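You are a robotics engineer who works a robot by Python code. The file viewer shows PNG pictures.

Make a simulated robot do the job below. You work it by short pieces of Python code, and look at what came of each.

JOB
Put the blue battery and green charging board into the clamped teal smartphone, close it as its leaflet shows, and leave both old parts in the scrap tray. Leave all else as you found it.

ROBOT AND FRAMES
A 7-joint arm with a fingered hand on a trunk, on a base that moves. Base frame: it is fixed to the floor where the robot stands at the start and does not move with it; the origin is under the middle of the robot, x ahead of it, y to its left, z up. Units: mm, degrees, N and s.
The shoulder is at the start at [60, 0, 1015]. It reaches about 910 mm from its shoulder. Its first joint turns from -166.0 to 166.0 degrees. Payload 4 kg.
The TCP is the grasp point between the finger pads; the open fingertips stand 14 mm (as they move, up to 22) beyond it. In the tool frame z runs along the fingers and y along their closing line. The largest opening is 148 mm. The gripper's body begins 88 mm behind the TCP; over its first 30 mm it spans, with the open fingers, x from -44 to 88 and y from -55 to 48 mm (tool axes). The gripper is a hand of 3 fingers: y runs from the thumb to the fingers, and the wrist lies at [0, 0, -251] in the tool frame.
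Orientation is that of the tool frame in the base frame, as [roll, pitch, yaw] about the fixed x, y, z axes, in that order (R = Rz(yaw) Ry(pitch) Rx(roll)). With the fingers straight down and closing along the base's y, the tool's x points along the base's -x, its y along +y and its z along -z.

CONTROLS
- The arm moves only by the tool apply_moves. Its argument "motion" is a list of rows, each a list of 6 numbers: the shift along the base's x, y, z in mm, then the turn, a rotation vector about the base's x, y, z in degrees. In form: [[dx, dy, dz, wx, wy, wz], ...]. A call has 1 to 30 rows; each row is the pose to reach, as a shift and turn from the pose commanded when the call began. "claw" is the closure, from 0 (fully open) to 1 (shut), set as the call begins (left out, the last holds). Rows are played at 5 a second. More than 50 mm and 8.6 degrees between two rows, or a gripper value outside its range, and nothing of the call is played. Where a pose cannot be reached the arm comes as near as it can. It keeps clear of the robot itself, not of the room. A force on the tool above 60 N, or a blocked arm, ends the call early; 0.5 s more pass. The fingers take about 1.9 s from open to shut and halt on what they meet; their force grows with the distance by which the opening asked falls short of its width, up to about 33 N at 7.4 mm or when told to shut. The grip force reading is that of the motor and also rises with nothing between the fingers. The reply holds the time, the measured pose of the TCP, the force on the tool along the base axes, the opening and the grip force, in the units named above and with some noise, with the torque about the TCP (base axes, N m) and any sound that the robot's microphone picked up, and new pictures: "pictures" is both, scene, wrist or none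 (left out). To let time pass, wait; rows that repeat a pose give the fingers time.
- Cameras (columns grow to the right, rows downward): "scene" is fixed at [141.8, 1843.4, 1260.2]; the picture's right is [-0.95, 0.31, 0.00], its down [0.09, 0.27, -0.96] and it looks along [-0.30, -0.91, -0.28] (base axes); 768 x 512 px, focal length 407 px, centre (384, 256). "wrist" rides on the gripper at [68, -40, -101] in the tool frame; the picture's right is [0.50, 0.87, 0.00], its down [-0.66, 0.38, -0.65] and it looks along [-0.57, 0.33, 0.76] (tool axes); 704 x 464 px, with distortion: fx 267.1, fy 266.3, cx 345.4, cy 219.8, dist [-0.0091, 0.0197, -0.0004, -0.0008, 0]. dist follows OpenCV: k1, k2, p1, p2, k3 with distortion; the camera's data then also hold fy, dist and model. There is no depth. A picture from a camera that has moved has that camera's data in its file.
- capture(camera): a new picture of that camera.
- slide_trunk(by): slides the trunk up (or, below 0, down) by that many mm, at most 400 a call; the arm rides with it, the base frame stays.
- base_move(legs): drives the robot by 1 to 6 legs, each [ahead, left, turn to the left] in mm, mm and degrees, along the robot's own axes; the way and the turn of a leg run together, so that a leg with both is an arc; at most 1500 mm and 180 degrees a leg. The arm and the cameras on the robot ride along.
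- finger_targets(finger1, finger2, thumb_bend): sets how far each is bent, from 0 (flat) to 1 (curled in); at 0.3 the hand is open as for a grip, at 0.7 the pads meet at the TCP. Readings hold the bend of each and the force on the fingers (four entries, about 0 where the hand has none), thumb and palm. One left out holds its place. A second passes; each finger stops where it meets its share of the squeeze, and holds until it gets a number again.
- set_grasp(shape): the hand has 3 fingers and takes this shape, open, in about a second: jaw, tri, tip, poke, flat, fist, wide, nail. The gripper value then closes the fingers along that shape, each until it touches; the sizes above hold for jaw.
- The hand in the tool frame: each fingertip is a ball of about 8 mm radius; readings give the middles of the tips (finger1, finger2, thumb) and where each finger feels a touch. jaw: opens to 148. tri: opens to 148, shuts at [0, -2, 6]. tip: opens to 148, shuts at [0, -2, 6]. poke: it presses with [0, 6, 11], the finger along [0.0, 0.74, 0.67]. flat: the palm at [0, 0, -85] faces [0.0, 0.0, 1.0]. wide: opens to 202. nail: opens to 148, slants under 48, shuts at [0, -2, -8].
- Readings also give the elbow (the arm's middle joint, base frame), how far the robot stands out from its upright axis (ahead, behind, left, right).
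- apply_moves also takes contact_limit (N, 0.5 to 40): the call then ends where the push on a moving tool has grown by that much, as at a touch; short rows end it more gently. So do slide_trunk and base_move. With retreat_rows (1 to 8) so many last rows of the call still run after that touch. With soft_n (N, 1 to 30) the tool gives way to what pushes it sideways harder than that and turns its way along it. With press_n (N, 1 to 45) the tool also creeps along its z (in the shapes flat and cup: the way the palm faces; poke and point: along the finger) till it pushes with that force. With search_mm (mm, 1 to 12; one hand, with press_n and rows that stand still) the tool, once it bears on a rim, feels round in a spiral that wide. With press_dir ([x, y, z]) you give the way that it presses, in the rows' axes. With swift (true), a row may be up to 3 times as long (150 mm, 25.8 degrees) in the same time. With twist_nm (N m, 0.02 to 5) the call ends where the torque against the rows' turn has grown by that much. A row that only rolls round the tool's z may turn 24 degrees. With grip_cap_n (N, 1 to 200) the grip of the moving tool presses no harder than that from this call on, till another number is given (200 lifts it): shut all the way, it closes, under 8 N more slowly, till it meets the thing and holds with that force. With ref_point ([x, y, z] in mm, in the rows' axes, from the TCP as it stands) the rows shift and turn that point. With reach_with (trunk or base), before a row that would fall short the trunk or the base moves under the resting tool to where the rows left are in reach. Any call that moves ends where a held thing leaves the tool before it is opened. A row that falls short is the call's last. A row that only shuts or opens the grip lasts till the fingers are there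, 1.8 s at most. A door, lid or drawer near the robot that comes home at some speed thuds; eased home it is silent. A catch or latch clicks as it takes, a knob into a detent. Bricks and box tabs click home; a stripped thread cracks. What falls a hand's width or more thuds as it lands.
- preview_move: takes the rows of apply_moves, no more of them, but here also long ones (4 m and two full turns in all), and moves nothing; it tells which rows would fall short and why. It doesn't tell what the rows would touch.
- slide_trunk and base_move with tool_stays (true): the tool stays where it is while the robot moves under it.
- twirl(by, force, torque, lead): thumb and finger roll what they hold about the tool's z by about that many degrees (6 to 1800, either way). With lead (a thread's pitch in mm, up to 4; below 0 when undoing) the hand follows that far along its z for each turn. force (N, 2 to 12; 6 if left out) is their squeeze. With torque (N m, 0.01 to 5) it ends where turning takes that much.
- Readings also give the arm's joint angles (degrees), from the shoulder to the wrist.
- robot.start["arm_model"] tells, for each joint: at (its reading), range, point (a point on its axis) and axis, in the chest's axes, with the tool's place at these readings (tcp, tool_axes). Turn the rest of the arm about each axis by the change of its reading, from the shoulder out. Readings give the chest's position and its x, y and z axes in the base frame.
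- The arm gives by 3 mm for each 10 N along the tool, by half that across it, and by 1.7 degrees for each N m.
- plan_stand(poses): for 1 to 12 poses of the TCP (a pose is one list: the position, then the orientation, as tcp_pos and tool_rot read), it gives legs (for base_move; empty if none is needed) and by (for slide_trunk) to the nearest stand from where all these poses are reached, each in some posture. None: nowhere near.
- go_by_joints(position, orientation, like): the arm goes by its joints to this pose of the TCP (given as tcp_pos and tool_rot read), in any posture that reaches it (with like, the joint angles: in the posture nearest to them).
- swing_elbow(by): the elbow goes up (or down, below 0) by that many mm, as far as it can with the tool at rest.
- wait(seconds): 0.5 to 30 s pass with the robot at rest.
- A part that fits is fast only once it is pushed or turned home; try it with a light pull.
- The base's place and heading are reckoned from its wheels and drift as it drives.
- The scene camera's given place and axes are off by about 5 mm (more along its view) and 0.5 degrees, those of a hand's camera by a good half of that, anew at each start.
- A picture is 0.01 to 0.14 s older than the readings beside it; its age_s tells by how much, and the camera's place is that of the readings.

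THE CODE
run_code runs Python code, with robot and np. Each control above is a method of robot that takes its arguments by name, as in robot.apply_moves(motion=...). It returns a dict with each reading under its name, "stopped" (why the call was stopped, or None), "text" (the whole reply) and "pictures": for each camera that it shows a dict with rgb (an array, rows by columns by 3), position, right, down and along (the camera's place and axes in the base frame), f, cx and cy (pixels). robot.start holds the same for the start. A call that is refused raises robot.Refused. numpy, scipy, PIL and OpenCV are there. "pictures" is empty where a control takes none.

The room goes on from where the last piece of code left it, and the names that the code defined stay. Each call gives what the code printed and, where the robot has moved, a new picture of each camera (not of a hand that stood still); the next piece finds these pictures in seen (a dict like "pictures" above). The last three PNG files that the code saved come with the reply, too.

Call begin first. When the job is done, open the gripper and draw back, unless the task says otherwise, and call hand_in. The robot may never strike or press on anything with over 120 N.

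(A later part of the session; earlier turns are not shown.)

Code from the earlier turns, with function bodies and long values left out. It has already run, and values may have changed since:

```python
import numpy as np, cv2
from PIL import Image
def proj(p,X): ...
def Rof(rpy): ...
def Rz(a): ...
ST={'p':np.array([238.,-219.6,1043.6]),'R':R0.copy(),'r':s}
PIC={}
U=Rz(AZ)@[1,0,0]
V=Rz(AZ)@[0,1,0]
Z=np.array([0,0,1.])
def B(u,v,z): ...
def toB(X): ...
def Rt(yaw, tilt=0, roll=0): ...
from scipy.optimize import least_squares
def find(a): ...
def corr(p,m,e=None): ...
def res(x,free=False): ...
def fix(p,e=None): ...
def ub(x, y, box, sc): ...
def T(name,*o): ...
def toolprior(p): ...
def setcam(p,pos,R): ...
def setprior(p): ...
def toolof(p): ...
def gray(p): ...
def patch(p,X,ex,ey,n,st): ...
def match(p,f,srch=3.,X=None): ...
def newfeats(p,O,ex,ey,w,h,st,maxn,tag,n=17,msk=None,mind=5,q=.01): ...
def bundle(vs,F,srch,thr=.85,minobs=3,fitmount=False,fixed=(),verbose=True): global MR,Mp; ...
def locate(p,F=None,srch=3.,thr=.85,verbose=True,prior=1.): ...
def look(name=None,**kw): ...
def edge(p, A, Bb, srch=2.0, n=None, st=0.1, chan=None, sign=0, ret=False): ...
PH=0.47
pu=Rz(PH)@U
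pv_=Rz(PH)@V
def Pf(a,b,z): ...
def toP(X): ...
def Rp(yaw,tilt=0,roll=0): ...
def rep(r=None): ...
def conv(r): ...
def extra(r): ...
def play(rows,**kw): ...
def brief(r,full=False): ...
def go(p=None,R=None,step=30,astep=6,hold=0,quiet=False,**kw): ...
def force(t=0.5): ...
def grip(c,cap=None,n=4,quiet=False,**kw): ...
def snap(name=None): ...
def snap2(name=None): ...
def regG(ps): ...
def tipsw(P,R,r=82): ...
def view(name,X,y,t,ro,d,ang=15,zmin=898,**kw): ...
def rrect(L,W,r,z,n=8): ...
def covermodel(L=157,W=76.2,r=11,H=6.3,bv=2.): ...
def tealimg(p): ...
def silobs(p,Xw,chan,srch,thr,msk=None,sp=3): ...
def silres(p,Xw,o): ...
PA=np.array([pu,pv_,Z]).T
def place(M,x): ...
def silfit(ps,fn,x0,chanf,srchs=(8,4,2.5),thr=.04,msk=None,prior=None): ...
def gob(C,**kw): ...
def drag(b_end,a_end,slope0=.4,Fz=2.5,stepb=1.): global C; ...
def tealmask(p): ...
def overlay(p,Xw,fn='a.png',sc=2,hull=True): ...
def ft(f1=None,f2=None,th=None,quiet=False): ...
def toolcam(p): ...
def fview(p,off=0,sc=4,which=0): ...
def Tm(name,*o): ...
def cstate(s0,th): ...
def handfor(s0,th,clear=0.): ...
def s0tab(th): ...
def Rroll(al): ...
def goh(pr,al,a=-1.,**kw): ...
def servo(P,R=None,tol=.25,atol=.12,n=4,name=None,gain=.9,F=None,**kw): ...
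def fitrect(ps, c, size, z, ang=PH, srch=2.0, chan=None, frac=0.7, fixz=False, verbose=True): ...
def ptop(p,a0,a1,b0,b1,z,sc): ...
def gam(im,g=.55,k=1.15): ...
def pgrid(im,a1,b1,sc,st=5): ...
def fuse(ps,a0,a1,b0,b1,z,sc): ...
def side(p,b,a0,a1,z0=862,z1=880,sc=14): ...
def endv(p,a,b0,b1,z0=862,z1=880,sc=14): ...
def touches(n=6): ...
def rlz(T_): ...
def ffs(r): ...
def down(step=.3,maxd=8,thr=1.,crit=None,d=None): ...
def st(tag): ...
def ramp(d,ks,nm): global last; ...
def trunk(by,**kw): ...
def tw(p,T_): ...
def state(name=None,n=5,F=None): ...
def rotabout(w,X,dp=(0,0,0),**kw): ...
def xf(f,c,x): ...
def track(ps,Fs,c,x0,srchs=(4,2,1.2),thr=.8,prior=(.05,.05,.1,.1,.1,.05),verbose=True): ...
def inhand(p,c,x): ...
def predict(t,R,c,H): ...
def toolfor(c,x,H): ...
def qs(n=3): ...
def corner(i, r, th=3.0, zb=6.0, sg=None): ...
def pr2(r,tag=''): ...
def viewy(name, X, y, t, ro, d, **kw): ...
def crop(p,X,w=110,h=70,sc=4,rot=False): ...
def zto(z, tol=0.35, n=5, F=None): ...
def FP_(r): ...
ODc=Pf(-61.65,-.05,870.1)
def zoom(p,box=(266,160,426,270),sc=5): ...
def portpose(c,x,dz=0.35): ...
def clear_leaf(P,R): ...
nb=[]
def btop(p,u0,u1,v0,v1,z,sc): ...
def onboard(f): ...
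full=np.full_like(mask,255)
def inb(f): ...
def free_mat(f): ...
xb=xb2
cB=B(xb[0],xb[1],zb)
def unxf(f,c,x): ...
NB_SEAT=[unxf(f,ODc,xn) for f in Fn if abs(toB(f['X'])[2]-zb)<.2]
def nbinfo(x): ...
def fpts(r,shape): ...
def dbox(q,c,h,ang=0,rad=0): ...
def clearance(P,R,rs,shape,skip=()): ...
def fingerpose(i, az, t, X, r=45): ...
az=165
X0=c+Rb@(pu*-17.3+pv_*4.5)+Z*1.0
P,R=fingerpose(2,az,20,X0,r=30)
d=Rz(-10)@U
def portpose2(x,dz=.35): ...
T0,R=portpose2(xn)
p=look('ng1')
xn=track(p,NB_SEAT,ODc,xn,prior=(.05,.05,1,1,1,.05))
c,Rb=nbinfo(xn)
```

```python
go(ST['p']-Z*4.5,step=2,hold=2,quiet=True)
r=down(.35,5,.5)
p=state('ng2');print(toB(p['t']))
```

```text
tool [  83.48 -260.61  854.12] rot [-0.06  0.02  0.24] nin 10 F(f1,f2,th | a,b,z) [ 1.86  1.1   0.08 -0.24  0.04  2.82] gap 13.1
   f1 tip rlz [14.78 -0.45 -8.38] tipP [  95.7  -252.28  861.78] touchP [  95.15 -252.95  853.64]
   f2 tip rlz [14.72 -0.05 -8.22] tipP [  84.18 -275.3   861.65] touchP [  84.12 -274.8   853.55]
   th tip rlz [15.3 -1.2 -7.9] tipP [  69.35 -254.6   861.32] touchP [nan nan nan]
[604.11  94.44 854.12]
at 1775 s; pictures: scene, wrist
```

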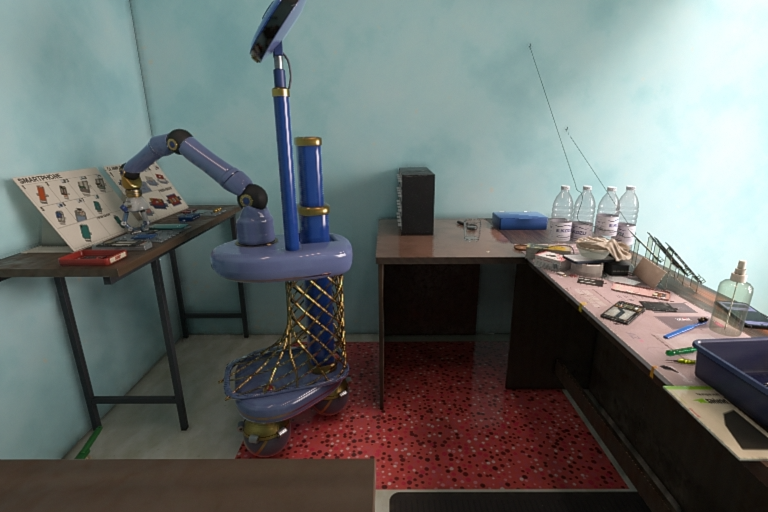

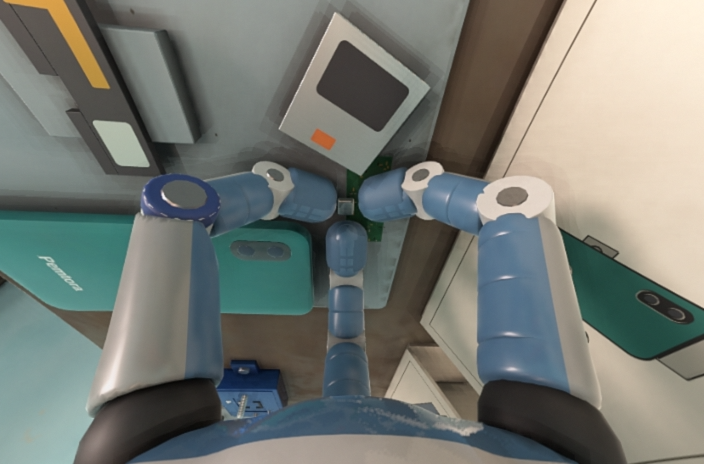

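```python
r=down(.35,2.5,0,crit=lambda r:ffs(r).sum()<.7,d=Z);print(ffs(r),toB(look(verbose=False)['t']))
r=grip(1,cap=2.2,n=14)
p=state('ng3');print(toB(p['t']))
Image.fromarray(np.hstack([zoom(PIC['ng2'],(286,140,446,260)),zoom(PIC['ng3'],(286,140,446,260))])).save('a.png')
```

```text
[0.4 0.2 0. ] [604.09  94.37 854.59]
 F [-0.03, 0.26, 1.32] T [-0.01, -0.03, -0.04] gap 4.1 gf 2.2 ff [3.0, 1.2, 0.0, 0.0, 3.3, 0.1] tips [[9.3, 5.6, -8.2], [-8.0, 4.9, -8.1], [-0.1, -10.6, -7.6]] {'touch': [[6.8, 0.9, -1.0], [-2.2, 2.3, -1.1], [3.2, -6.3, -1.3]]}
tool [  83.27 -260.62  855.17] rot [-0.11  0.13  0.28] nin 9 F(f1,f2,th | a,b,z) [ 3.12  1.18  3.4  -0.13  0.31  1.18] gap 4.1
   f1 tip rlz [10.85  0.2  -8.2 ] tipP [  92.55 -254.93  862.63] touchP [  87.34 -254.75  855.59]
   f2 tip rlz [ 9.38 -0.24 -8.1 ] tipP [  83.95 -269.96  862.58] touchP [  83.91 -263.99  855.73]
   th tip rlz [10.6 -0.1 -7.6] tipP [  73.84 -255.8   862.08] touchP [  79.41 -255.38  855.42]
[603.91  94.43 855.17]
at 1785 s; pictures: scene, wrist, a.png
```

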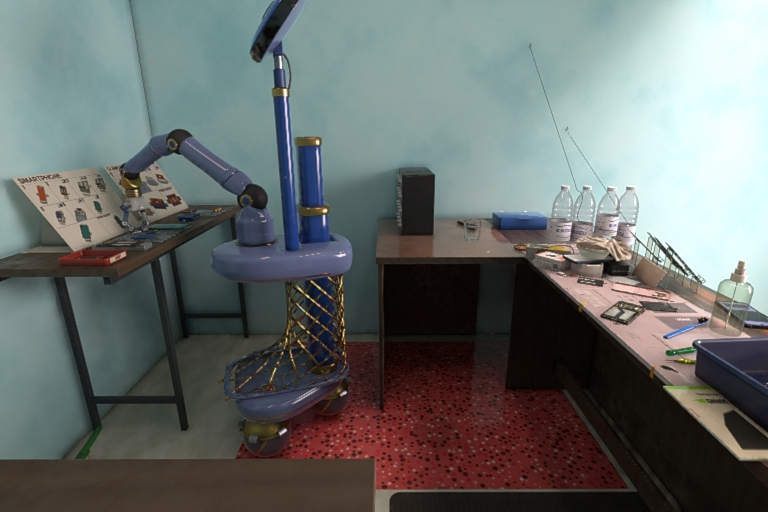

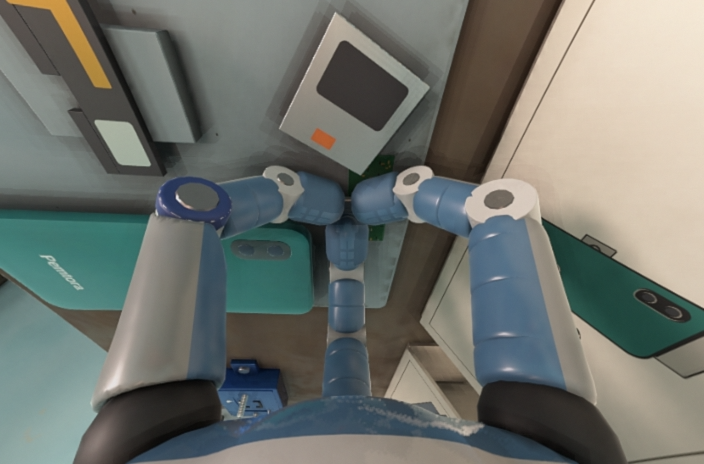

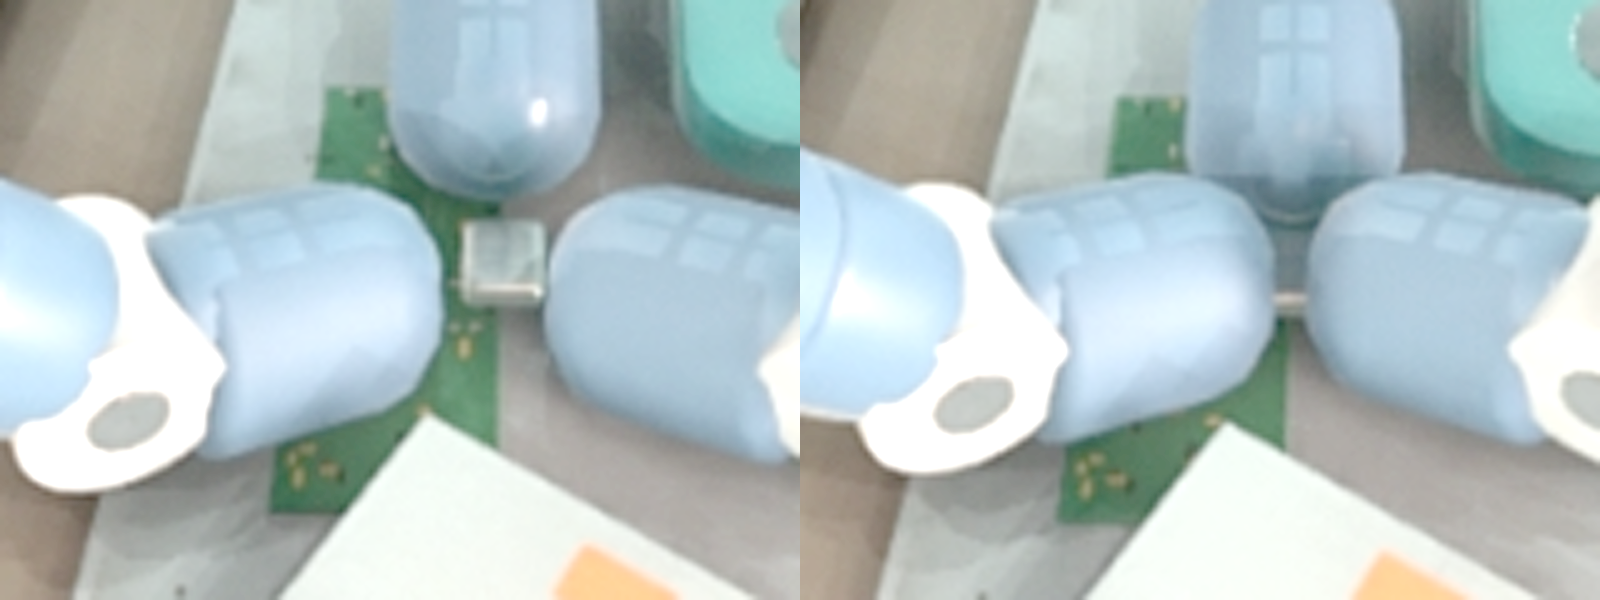

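```python
for k in range(5):
    r=go(ST['p']-Z*.5,hold=3,quiet=True);p=look(verbose=False);print(k,toB(p['t']),FP_(r),ffs(r),r['finger_gap'],r.get('touch'))
    if FP_(r)[2]>3.5: break
p=state('ng4')
```

```text
0 [603.91  94.41 854.99] [-0.03  0.17  2.43] [3.4 1.3 4. ] 4.2 [[7.6, 1.3, -1.0], [-2.8, 1.8, -1.1], [3.2, -5.3, -1.2]]
1 [603.93  94.55 854.74] [-0.22  0.1   2.72] [3.5 2.7 2.8] 4.6 [[5.5, 0.9, -1.2], [-2.6, 1.8, -1.8], [1.8, -6.2, -1.0]]
2 [603.91  94.54 854.66] [ 0.34 -0.08  3.39] [3.5 3.4 2.8] 4.7 [[7.0, 1.0, -1.6], [-3.6, 2.4, -2.1], [2.7, -6.3, -0.8]]
3 [603.9   94.53 854.54] [0.35 0.04 5.46] [4.1 4.4 3.4] 5.2 [[7.4, 2.6, -1.0], [-2.3, 1.3, -1.8], [2.7, -6.2, -0.9]]
tool [  83.26 -260.51  854.54] rot [-0.09  0.02  0.28] nin 11 F(f1,f2,th | a,b,z) [ 4.08  4.34  3.28  0.26 -0.08  5.08] gap 5.2
   f1 tip rlz [10.85  0.2  -8.2 ] tipP [  92.52 -254.83  862.03] touchP [  88.5  -255.41  854.71]
   f2 tip rlz [ 9.65 -0.32 -7.3 ] tipP [  84.01 -270.13  861.16] touchP [  83.77 -264.22  855.67]
   th tip rlz [10.6 -0.1 -7.6] tipP [  73.81 -255.7   861.44] touchP [  79.51 -255.02  854.81]
at 1793 s; pictures: scene, wrist
```

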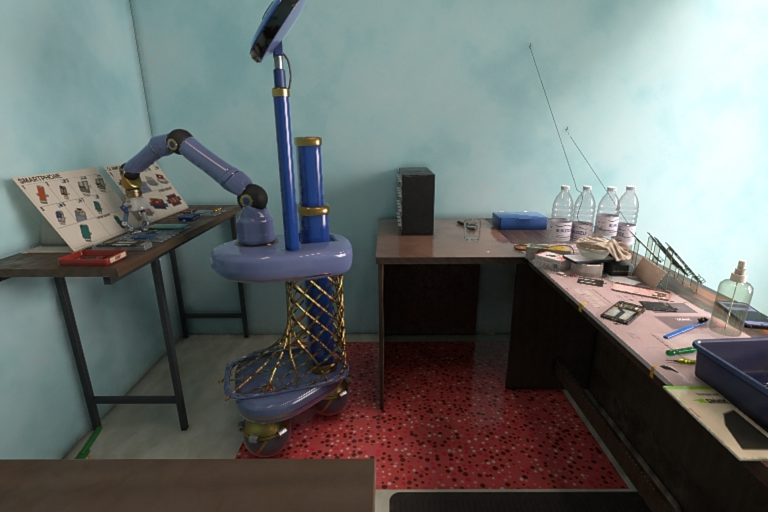

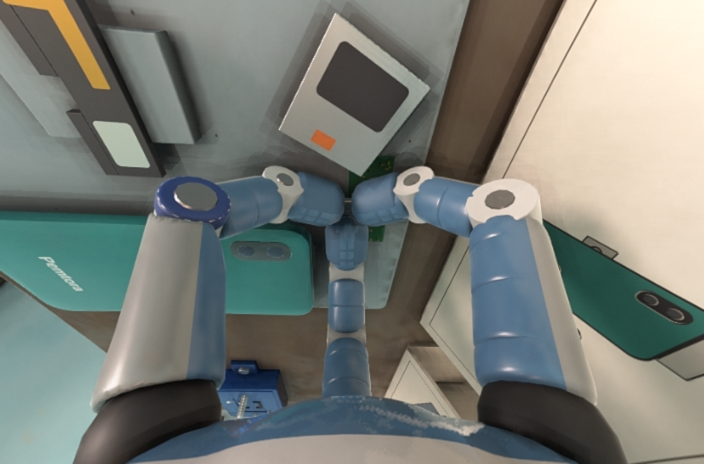

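```python
r=go(ST['p']+Z*4,step=.8,hold=3,quiet=True)
p=look('ng5',verbose=False);print(toB(p['t']))
for k in range(3):
    r=force(1.5)[1];print(ffs(r),r['finger_gap'],r.get('touch'))
p=state('ng6')
Image.fromarray(np.vstack([np.hstack([zoom(PIC['ng4'],(286,140,446,260)),zoom(PIC['ng5'],(286,140,446,260))]),np.hstack([zoom(PIC['ng6'],(286,140,446,260))]*2)])).save('a.png')
```

```text
[603.94  94.59 856.87]
[2.  1.6 1.9] 5.2 [[5.4, 1.4, -0.8], [-3.4, 4.5, -0.6], [1.7, -5.2, -1.8]]
[1.9 1.7 1.9] 5.2 [[7.4, 0.5, -1.3], [-2.9, 5.8, -1.3], [1.4, -4.0, -2.1]]
[1.9 1.6 1.8] 5.2 [[6.6, 0.6, -1.6], [-3.0, 5.1, -1.0], [2.0, -5.5, -1.9]]
tool [  83.39 -259.52  857.53] rot [-0.07  0.11  0.26] nin 10 F(f1,f2,th | a,b,z) [ 1.86  1.56  1.86 -0.1   0.1   0.03] gap 5.2
   f1 tip rlz [10.85  0.2  -8.2 ] tipP [  92.67 -253.84  865.  ] touchP [  86.94 -254.6   857.87]
   f2 tip rlz [10.66  0.73 -7.5 ] tipP [  83.15 -270.19  864.34] touchP [  86.41 -264.35  857.97]
   th tip rlz [10.2 -0.7 -7.2] tipP [  74.03 -255.42  864.04] touchP [  79.97 -255.48  858.83]
at 1803 s; pictures: scene, wrist, a.png
```

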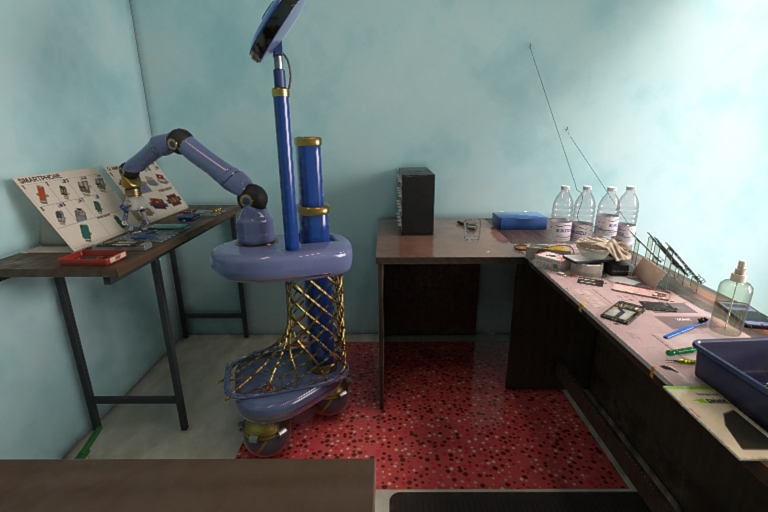

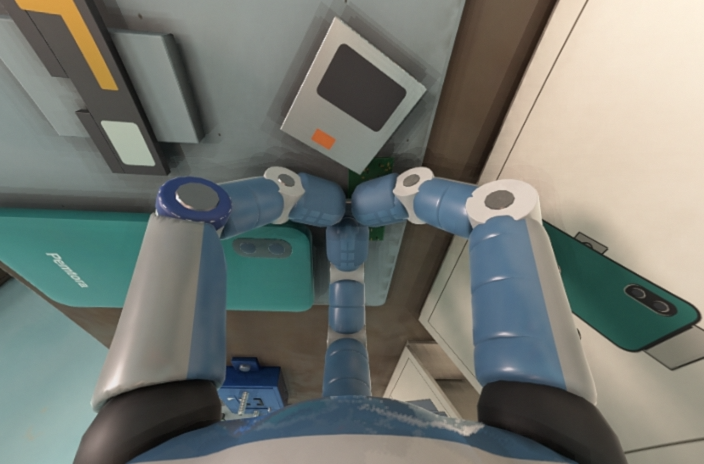

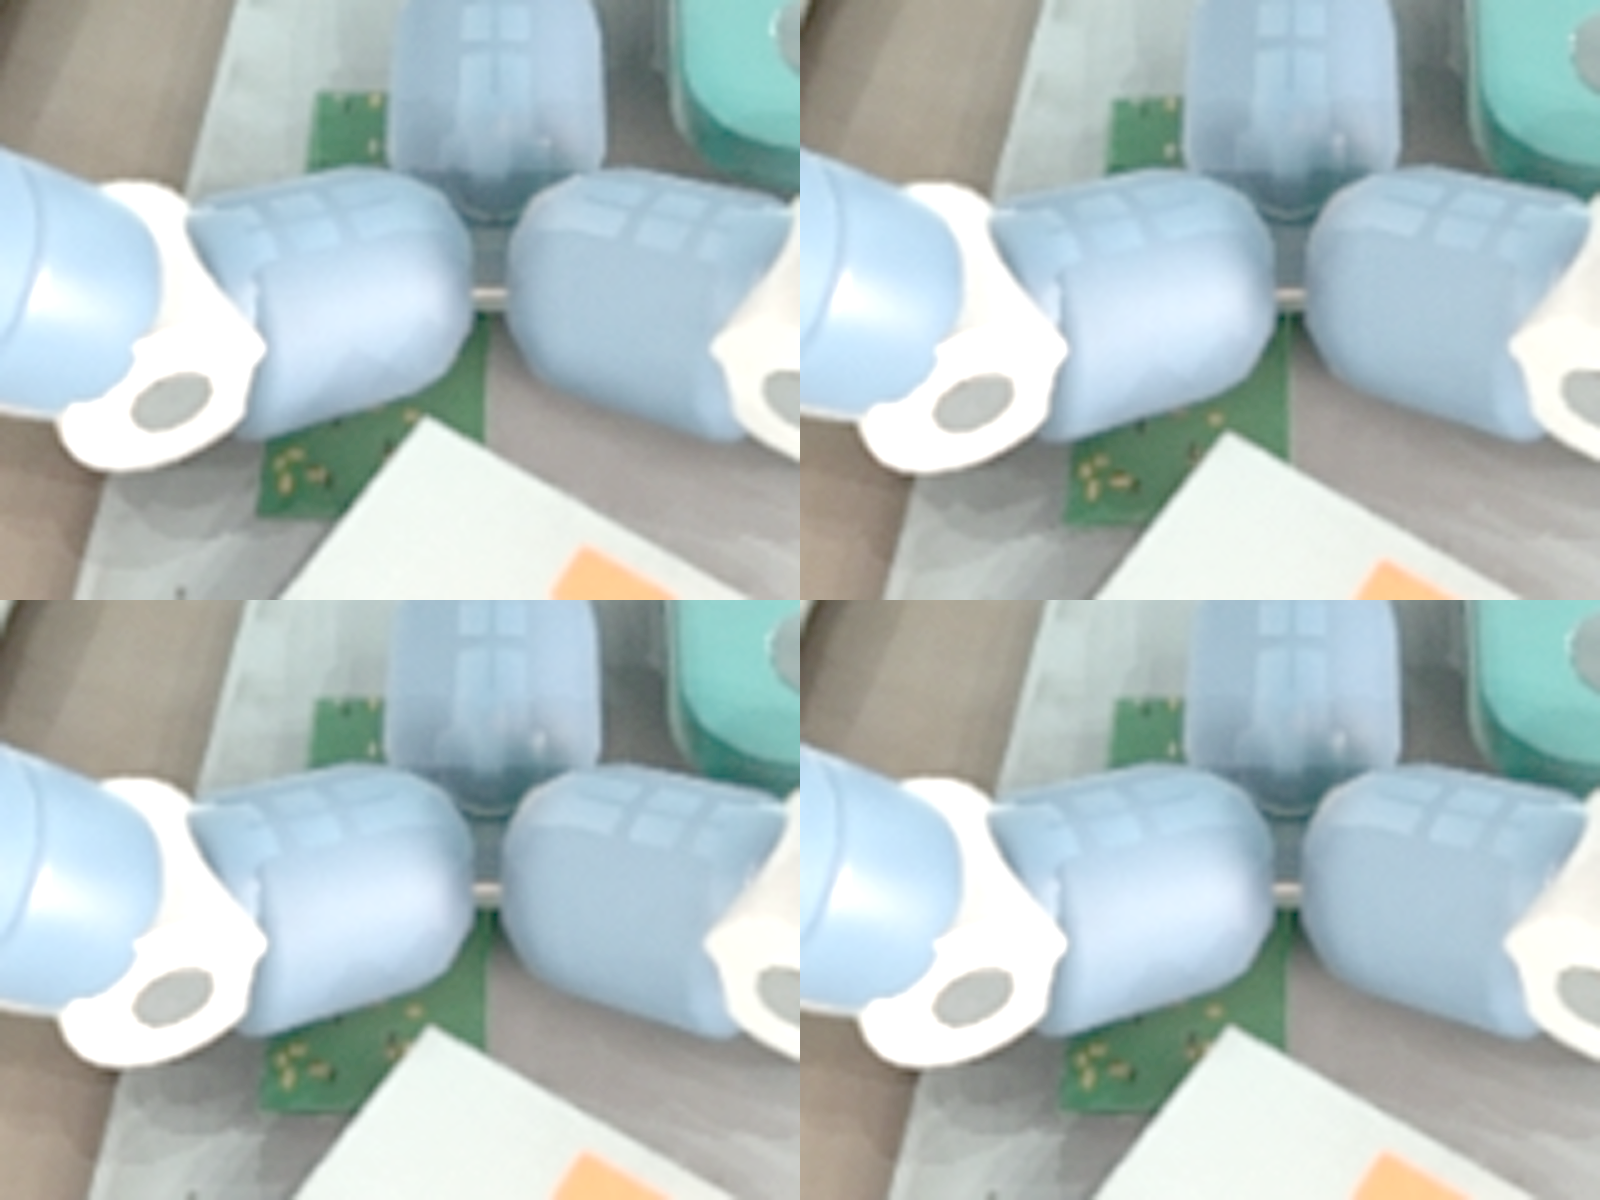

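```python
r=go(ST['p']-V*10+U*4,step=1.5,hold=2,quiet=True);print(ffs(r),FP_(r))
p=look('ng7',verbose=False)
r=go(ST['p']+Z*14,step=2,hold=2,quiet=True);print(ffs(r),FP_(r),r['finger_gap'])
p=look('ng8',verbose=False)
Image.fromarray(np.hstack([zoom(PIC['ng7'],(286,130,446,260)),zoom(PIC['ng8'],(286,130,446,260))])).save('a.png')
if ffs(r).min()>.6:
    r=go(B(540,190,882),Rp(-90),step=6,astep=1,quiet=True)
    r=go(Pf(-71.3,.5,882),Rp(-90),step=6,hold=2,quiet=True);print(ffs(r),FP_(r),r['finger_gap'])
    p=look('ng9')
    Image.fromarray(zoom(p,(266,120,446,270),6)).save('b.png')
```

```text
[1.8 1.6 1.9] [-0.11  0.09 -0.19]
[1.8 1.6 1.9] [-0.25  0.04 -0.16] 5.2
[1.9 1.7 1.9] [ 0.17 -0.13  0.34] 5.2
loc n 116 104 med 0.15 dx [ 0.51 -0.17  0.13 -0.   -0.03 -0.1 ] tool [448.49 352.99 881.82] -cmd [ 1.29 -1.28 -0.18] [-0.08 -0.03  0.16]
at 1820 s; pictures: scene, wrist, a.png, b.png
```

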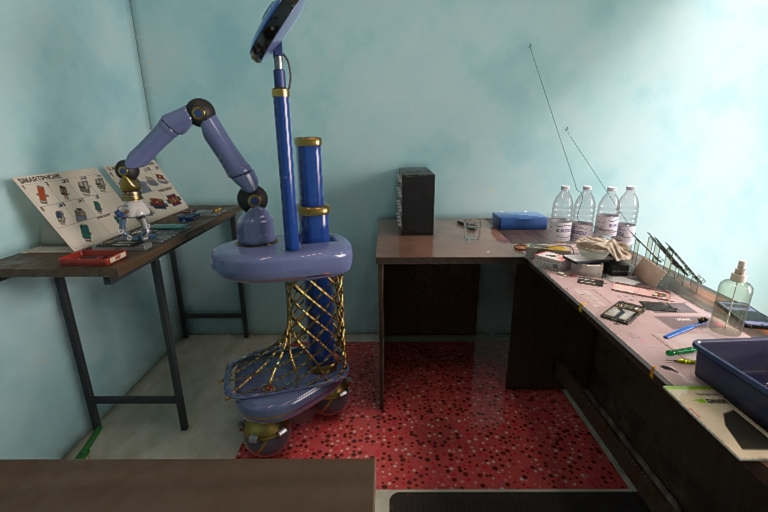

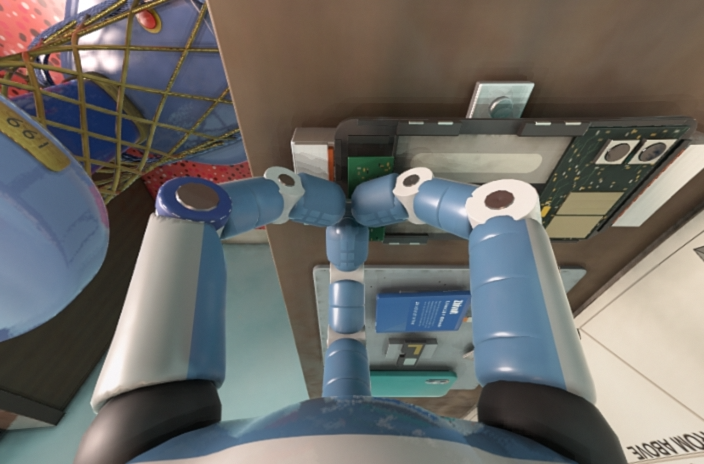

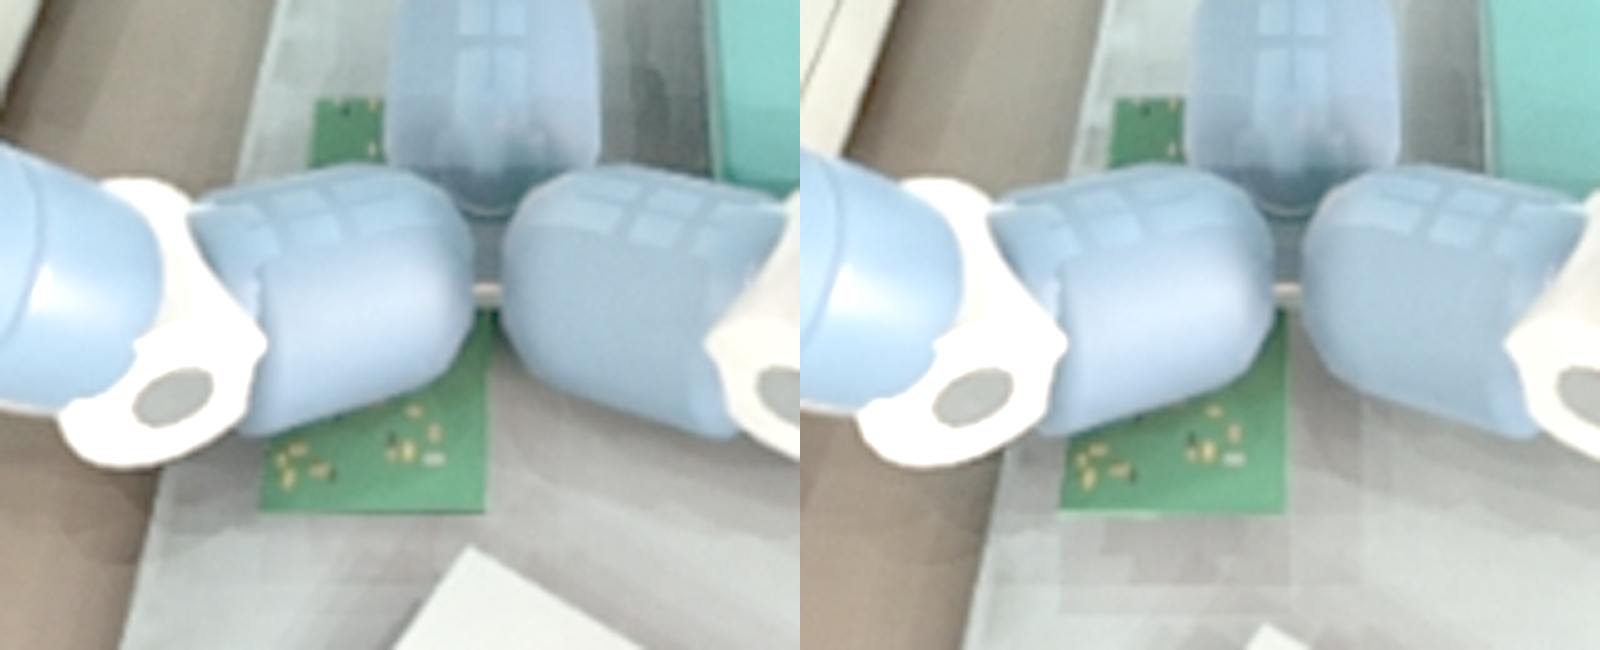

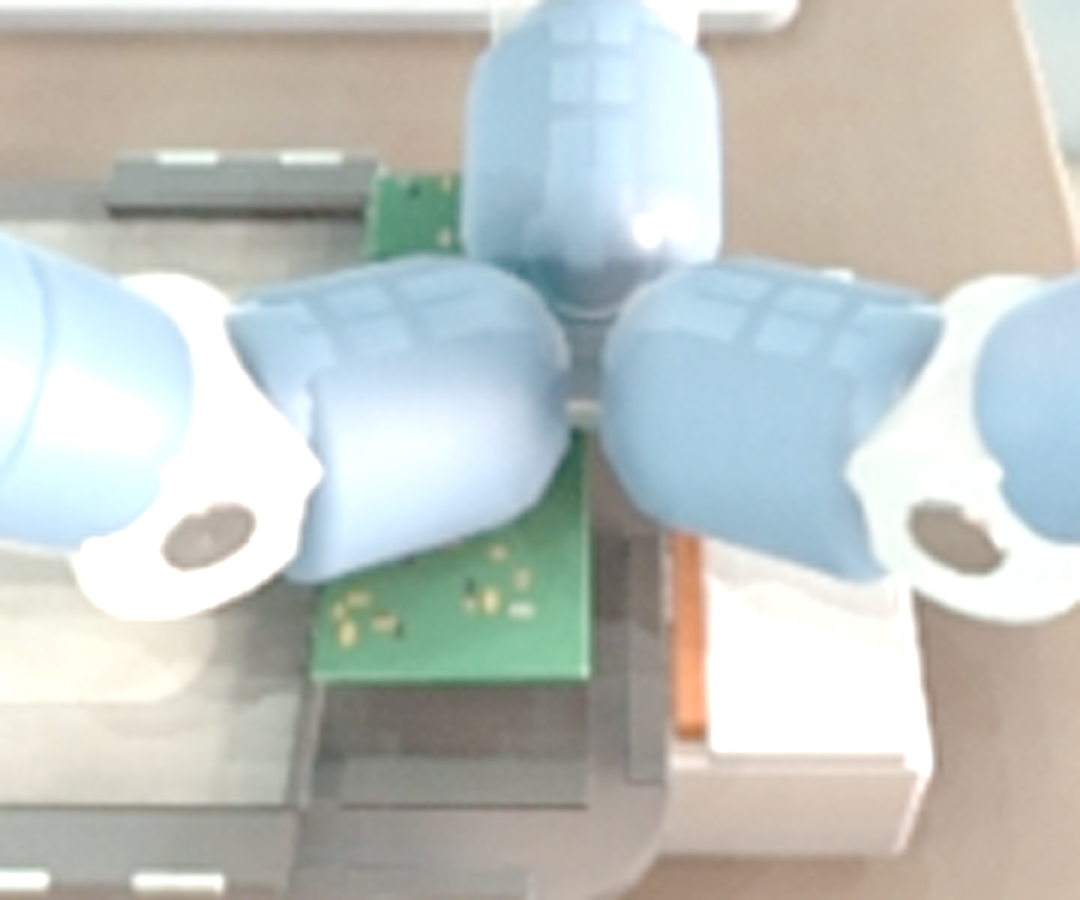

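```python
def green(p):
    im=p['rgb'].astype(np.float32);return (im[...,1]-(im[...,0]+im[...,2])/2)/(im.sum(2)/3+20)
def edgefit(ps,Hs,segs,chanf,srchs=(1.5,.8,.6),prior=(.1,.1,1.5,.5,.5,.1),Fs=None,c=None):
    # H: (t,R) of the part in the tool frame; segs: list of (A,B,outward normal) in part coords
    x=np.zeros(6)
    def pose(p,x): 
        Rw=p['R']@Hs[1];return p['t']+p['R']@Hs[0]+Rw@x[:3],Rw@Rof(x[3:])
    for sr in srchs:
        O=[]
        for p in ps:
            ch=chanf(p);t,Rw=pose(p,x)
            for A,B_,n in segs:
                A=np.array(A,float);B_=np.array(B_,float);n=np.array(n,float)
                for s in np.linspace(0,1,max(2,int(np.linalg.norm(B_-A)/1.5)+1)):
                    q=A+(B_-A)*s;k=np.arange(-sr-.4,sr+.41,.05)
                    uv=proj(p,t+(q+k[:,None]*n)@Rw.T).astype(np.float32)
                    v=cv2.remap(ch,uv[None,:,0],uv[None,:,1],cv2.INTER_CUBIC)[0]
                    g=-np.convolve(v,np.r_[np.ones(8),-np.ones(8)],'same');g[:8]=g[-8:]=0;j=g.argmax()
                    if 8<j<len(k)-9 and g[j]>0: O.append((p,q,n,uv[j]*.5+uv[j-1]*.5))
        def rs(y):
            o=[]
            for p,q,n,uv in O:
                t,Rw=pose(p,y);a,b_=proj(p,t+np.array([q,q+np.cross(n,[0,0,1])])@Rw.T);d=(b_-a)/np.linalg.norm(b_-a);o.append(((uv-a)[0]*d[1]-(uv-a)[1]*d[0])/.25)
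            return np.r_[o,y*np.array(prior)]
        s_=least_squares(rs,x,loss='cauchy');x=s_.x
    print('edgefit dx',x,'n',len(O),'med px',(np.median(np.abs(s_.fun[:-6]))*.25).round(2))
    return Hs[0]+Hs[1]@x[:3],Hs[1]@Rof(x[3:])
p=PIC['ng9']
HN0=(Rp(-90).T@(pu*9.7-pv_*.6-Z*1.2),Rp(-90).T@PA)
segs=[((-8,24.9,0),(8,24.9,0),(0,1,0)),((-9.5,9,0),(-9.5,23.5,0),(-1,0,0)),((9.5,20,0),(9.5,23.8,0),(1,0,0)),((9.5,-23.5,0),(9.5,-15,0),(1,0,0)),((2,-24.9,0),(8.3,-24.9,0),(0,-1,0))]
for q in ('ng7','ng8','ng9'):
    HN=edgefit([PIC[q]],HN0,segs,green);print(predict(p['t'],p['R'],ODc,HN))
HN=edgefit([PIC[q] for q in('ng7','ng8','ng9')],HN0,segs,green);xn=predict(p['t'],p['R'],ODc,HN);print(xn)
print(track(p,NB_SEAT,ODc,xn,srchs=(1.5,1),prior=(.05,.05,2,2,2,1)))
im=cv2.resize(p['rgb'],None,fx=6,fy=6,interpolation=cv2.INTER_CUBIC)
Rb=PA@Rof(xn[3:]);C4=ODc+PA@xn[:3]+np.array([[9.5,24.9,0],[-9.5,24.9,0],[-9.5,-24.9,0],[9.5,-24.9,0]])@Rb.T
cv2.polylines(im,[((proj(p,C4)+.5)*6).astype(np.int32)],True,(255,0,0),1)
Image.fromarray(gam(im[130*6:260*6,306*6:426*6])).save('a.png')
```

```text
edgefit dx [ 0.13 -0.28 -1.09 -2.11  0.5  -0.8 ] n 32 med px 0.16
[ 1.47 -1.6   9.44 -2.2   0.47 -0.64]
edgefit dx [ 0.35 -0.45 -2.51  1.38 -1.73 -0.13] n 34 med px 0.06
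[ 1.68 -1.76  8.02  1.29 -1.76  0.03]
edgefit dx [ 0.25  1.19 -0.44  0.    2.35 -0.77] n 35 med px 0.12
[ 1.58 -0.13 10.08 -0.08  2.32 -0.62]
edgefit dx [ 0.34 -0.51 -2.31  0.34 -1.15 -0.29] n 90 med px 0.17
[ 1.68 -1.83  8.21  0.26 -1.18 -0.13]
track d(a,b,z,rx,ry,rz) [ 1.73 -2.18  8.22  0.25 -1.17 -0.12] n 2 med 0.02
[ 1.73 -2.18  8.22  0.25 -1.17 -0.12]
at 1820 s; pictures: a.png
```

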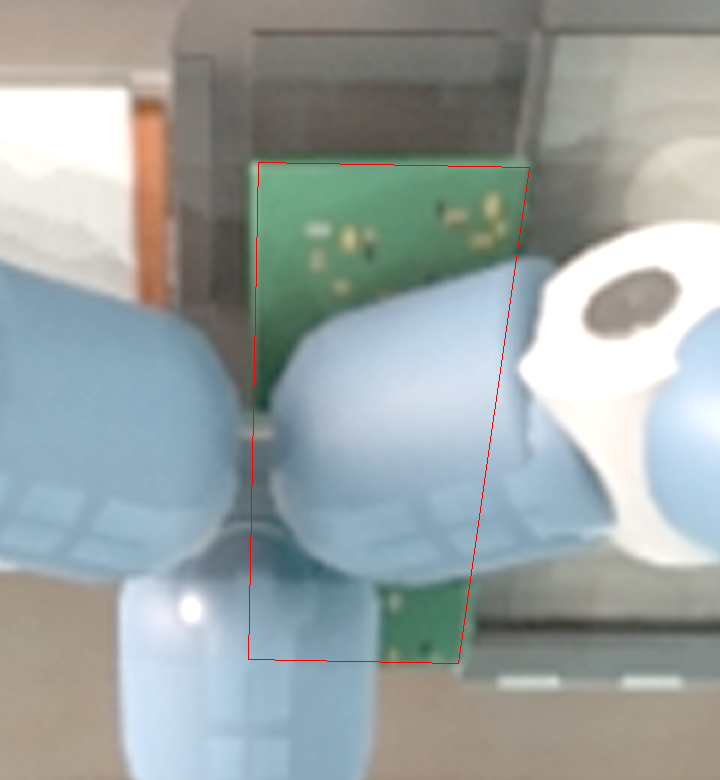

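```python
xn0=np.r_[(cB-ODc)@PA,0,0,xb[4]-PH]
Fsm=[]
for q in (nb[0],):
    Fq_=newfeats(q,B(614,106,853.55),-V,-U,57,29,.3,80,'nb',n=11,msk=full,mind=1.6,q=.003)
    Fsm+=[unxf(f,ODc,xn0) for f in Fq_]
def loc(f): return (f['X']-ODc)@PA
Fsm=[f for f in Fsm if abs(loc(f)[0])<8.3 and abs(loc(f)[1])<23.8 and ((loc(f)[1]>14 and loc(f)[0]<(loc(f)[1]-14)*1.6-2) or (loc(f)[1]<-17 and loc(f)[0]>3.5))]
print([loc(f)[:2].round(1).tolist() for f in Fsm])
p4=PIC['ng4']
x4=track(p4,Fsm,ODc,np.r_[predict(p4['t'],p4['R'],ODc,HN0)[:2],-16.55,0,0,2.2],srchs=(1.5,1),thr=.75,prior=(.05,.05,30,20,20,.05))
print('board top below tool',p4['t'][2]-853.55)
H4=inhand(p4,ODc,x4)
for q in ('ng5','ng6','ng7','ng8','ng9'):
    pq=PIC[q];x0=predict(pq['t'],pq['R'],ODc,H4);x0[2]-=.3
    x=track(pq,Fsm,ODc,x0,srchs=(1.5,1),thr=.75,prior=(.1,.1,4,1,1,.1),verbose=False);print(q,x-x0,x)
HN=inhand(pq,ODc,x)
```

```text
[[-4.2, 19.7], [-3.2, 15.1], [5.6, 21.0], [-5.1, 17.4], [7.0, 23.0], [6.6, -23.8]]
track d(a,b,z,rx,ry,rz) [ 155.03 -259.5   -16.55   -0.     -0.      2.36] n 3 med 0.02
board top below tool 0.9921977792497501
ng5 [-0.13  0.32 -0.01  0.01 -0.02  1.19] [ 154.94 -259.1   -14.54    0.      0.02    3.58]
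ng6 [ 0.04 -0.31 -0.01  1.42  0.08  0.65] [ 155.2  -258.81  -13.9     1.44    0.17    3.  ]
ng7 [ 0.06 -0.38 -0.11  1.48 -0.13  0.7 ] [ 159.12 -269.53  -14.61    1.53   -0.09    3.05]
ng8 [ 0.06 -0.41 -0.14  1.38 -0.23  0.74] [ 158.57 -269.47   -0.43    1.39   -0.14    3.09]
ng9 [ 0.02 -0.46 -0.13  1.35 -0.29  0.85] [ 1.8  -0.65 10.31  1.35 -0.34  0.82]
at 1820 s; pictures: none, as the robot has not moved
```

```python
x9=np.array([1.7,-.7,10.3,1.0,-.2,.4]);HN=inhand(PIC['ng9'],ODc,x9)
t,R=toolfor(ODc,[.2,0,4,0,0,0],HN)
go(t,R,step=2,hold=2,quiet=True)
t,R=toolfor(ODc,[.2,0,2.2,0,0,0],HN)
p=servo(t,R,tol=.3,atol=.3,n=7,name='ni0')
xn=predict(p['t'],p['R'],ODc,HN);print(xn,ffs(ST['r']));print(track(p,Fsm,ODc,xn,srchs=(1.5,1),thr=.75,prior=(.1,.1,4,1,1,.1)))
Image.fromarray(zoom(p,(266,120,446,270),6)).save('b.png')
```

```text
servo 3 err [ 0.21 -0.07 -0.22] [ 0.02 -0.08 -0.2 ] nin 94
[-0.01  0.11  2.4  -0.02  0.08  0.2 ] [1.8 1.7 2. ]
track d(a,b,z,rx,ry,rz) [0.12 0.2  2.27 0.88 0.1  0.78] n 6 med 0.07
[0.12 0.2  2.27 0.88 0.1  0.78]
at 1826 s; pictures: scene, wrist, b.png
```

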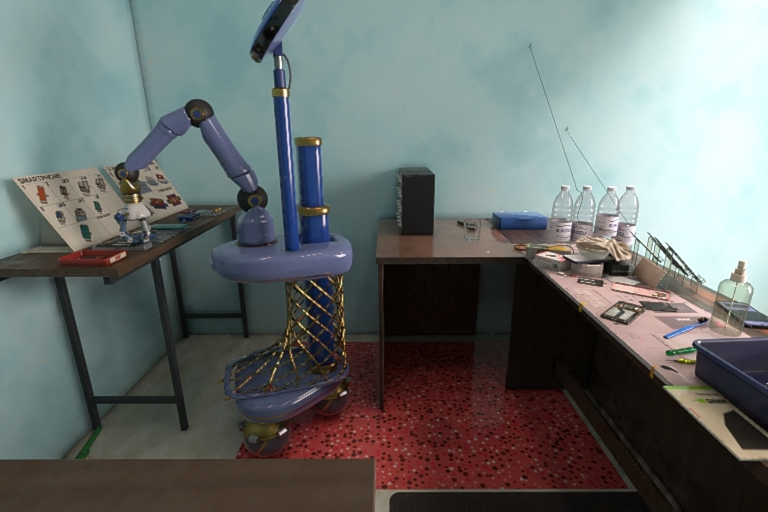

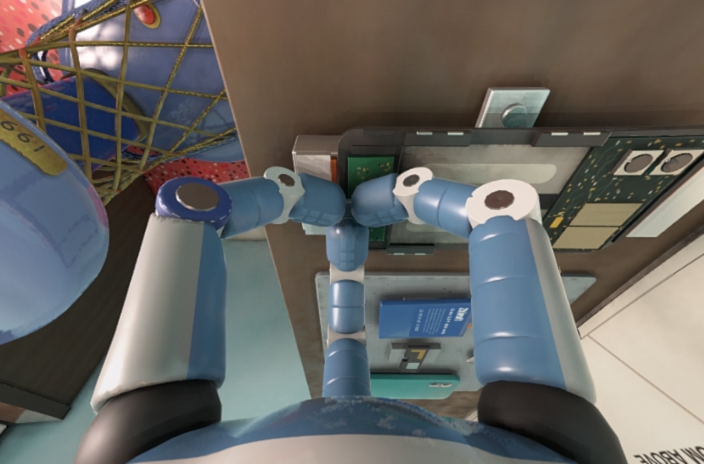

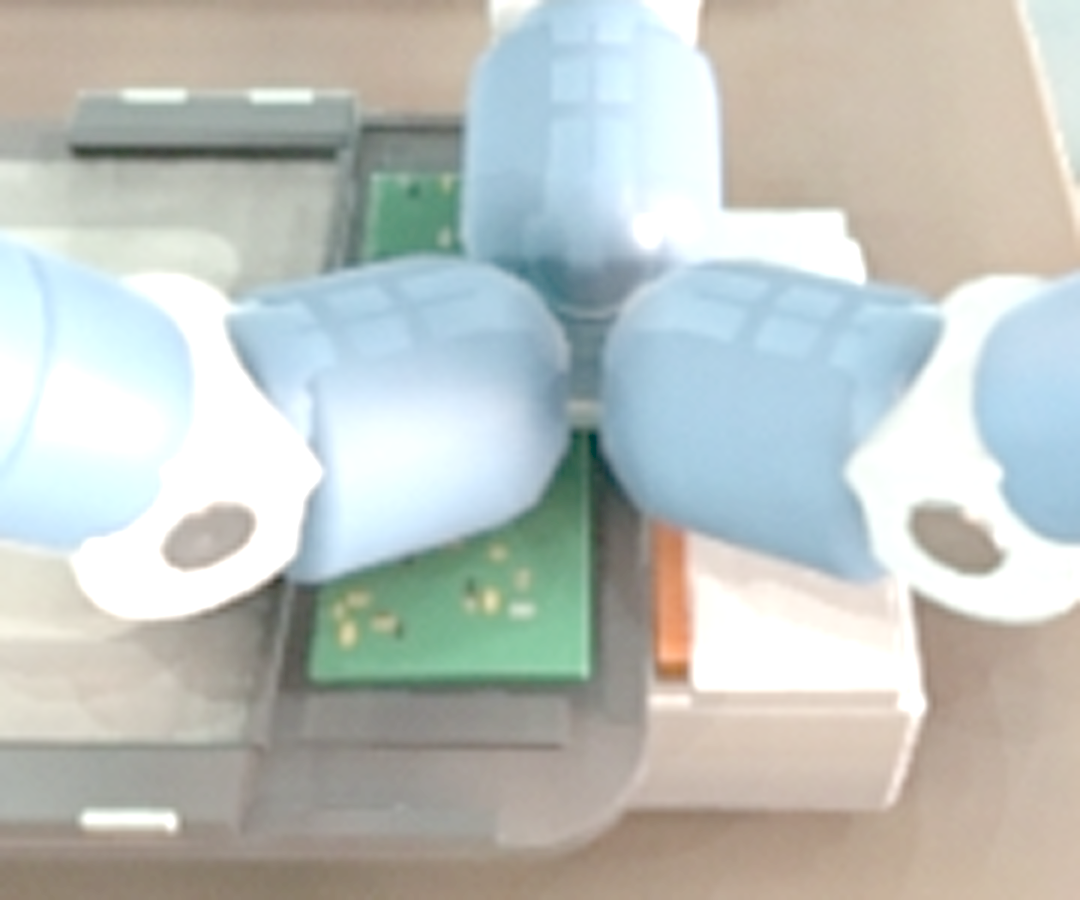

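```python
for k in range(12):
    r=go(ST['p']-Z*.5,hold=3,quiet=True);p=look('ni1',verbose=False);x0=predict(p['t'],p['R'],ODc,HN)
    x=track(p,Fsm,ODc,x0,srchs=(1.5,1),thr=.75,prior=(.1,.1,4,1,1,.1),verbose=False)
    print(k,FP_(r),ffs(r),'pred',x0[:3],'seen',x)
    if 'heard' in r or r['stopped'] or FP_(r)[2]>4: break
Image.fromarray(zoom(p,(266,120,446,270),6)).save('b.png')
```

```text
0 [-0.58 -0.12  0.12] [1.8 1.7 1.9] pred [0.01 0.17 1.19] seen [0.13 0.28 1.06 0.92 0.07 0.76]
1 [-0.07 -0.14 -0.11] [1.6 1.9 1.3] pred [ 0.05 -0.1   0.85] seen [ 0.3   0.32  0.73  0.94 -1.94  0.91]
2 [-0.    0.06 -0.17] [1.5 1.4 1.2] pred [ 0.06 -0.11  0.85] seen [ 0.29  0.3   0.66  0.71 -2.29  0.92]
HEARD snap
3 [-0.26  1.1   1.3 ] [2.  1.6 2.4] pred [ 0.05 -0.41  0.28] seen [ 0.05 -0.01  0.17 -0.6  -0.14  0.24]
at 1832 s; pictures: scene, wrist, b.png
```

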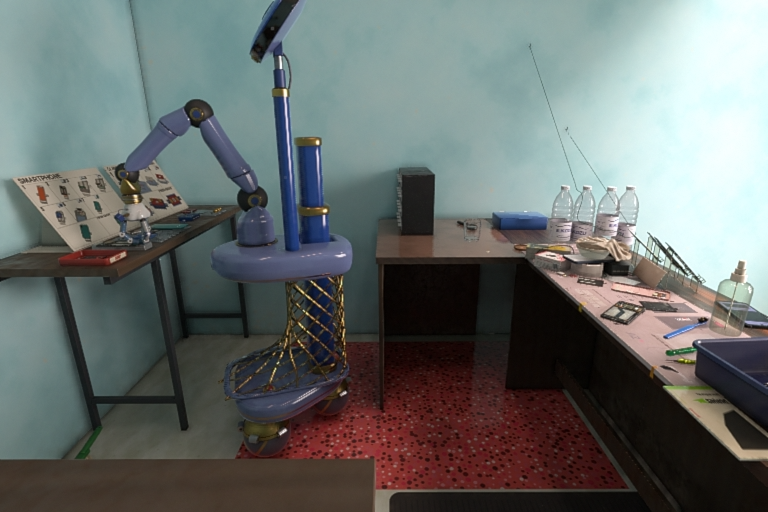

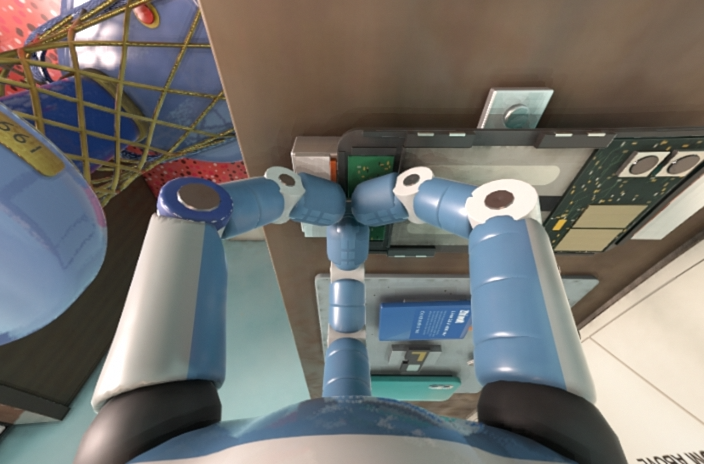

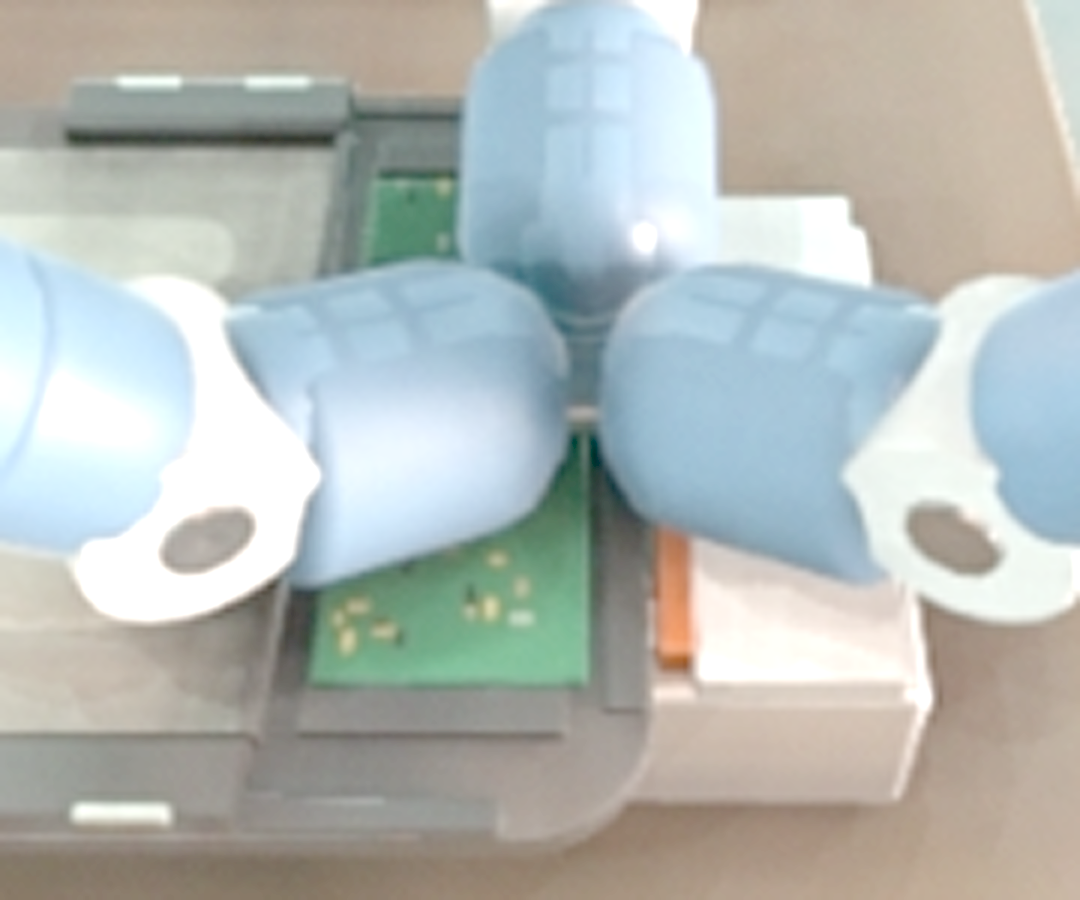

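```python
for k in range(4):
    r=go(ST['p']+Z*.5,hold=3,quiet=True);print(k,FP_(r),ffs(r))
    if FP_(r)[2]<-.7 or r['stopped'] or 'heard' in r: break
p=look(verbose=False);print(track(p,Fsm,ODc,[0]*6,srchs=(1.5,1),thr=.75,prior=(.1,.1,4,1,1,.1)))
r=grip(.9,n=8)
go(ST['p']+Z*10,step=3,quiet=True);grip(.68,cap=10,n=6,quiet=True)
go(ST['p']+Z*10+pu*10-pv_*8,hold=2,quiet=True)
p1=look('ni2');track(p1,NB_SEAT,ODc,[0]*6)
go(Pf(-55,0,892),Rp(-45),quiet=True);go(Pf(-50,0,892),Rp(0),hold=2,quiet=True)
p2=look('ni3');track([p1,p2],NB_SEAT,ODc,[0]*6)
```

```text
0 [0.12 0.8  1.82] [2.1 1.6 2.3]
1 [-0.09 -0.03 -1.14] [1.5 1.2 1.1]
track d(a,b,z,rx,ry,rz) [ 0.29  0.24 -0.1   1.1  -0.12  0.85] n 6 med 0.06
[ 0.29  0.24 -0.1   1.1  -0.12  0.85]
 F [0.17, 0.07, 0.01] T [0.0, -0.01, -0.04] gap 14.5 gf 0.0 ff [0.0, 0.0, 0.1, 0.0, 0.0, 0.0] tips [[12.6, 7.7, -8.0], [-12.6, 8.6, -8.1], [-0.1, -16.0, -8.6]] {}
loc n 134 119 med 0.17 dx [ 0.04 -0.38 -0.06 -0.02  0.02 -0.03] tool [456.62 345.97 892.34] -cmd [ 0.79  0.8  -0.69] [-0.08  0.16 -0.04]
track d(a,b,z,rx,ry,rz) [ 0.24  0.13  0.24  0.04 -0.47  0.64] n 15 med 0.04
loc n 74 66 med 0.2 dx [ 0.4  -0.23  0.19  0.03  0.04  0.04] tool [468.61 353.94 891.31] -cmd [ 0.1   0.   -0.69] [ 0.03 -0.16  0.09]
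track d(a,b,z,rx,ry,rz) [ 0.19  0.04  0.04 -0.09 -0.28  0.54] n 31 med 0.06
at 1845 s; pictures: scene, wrist
```

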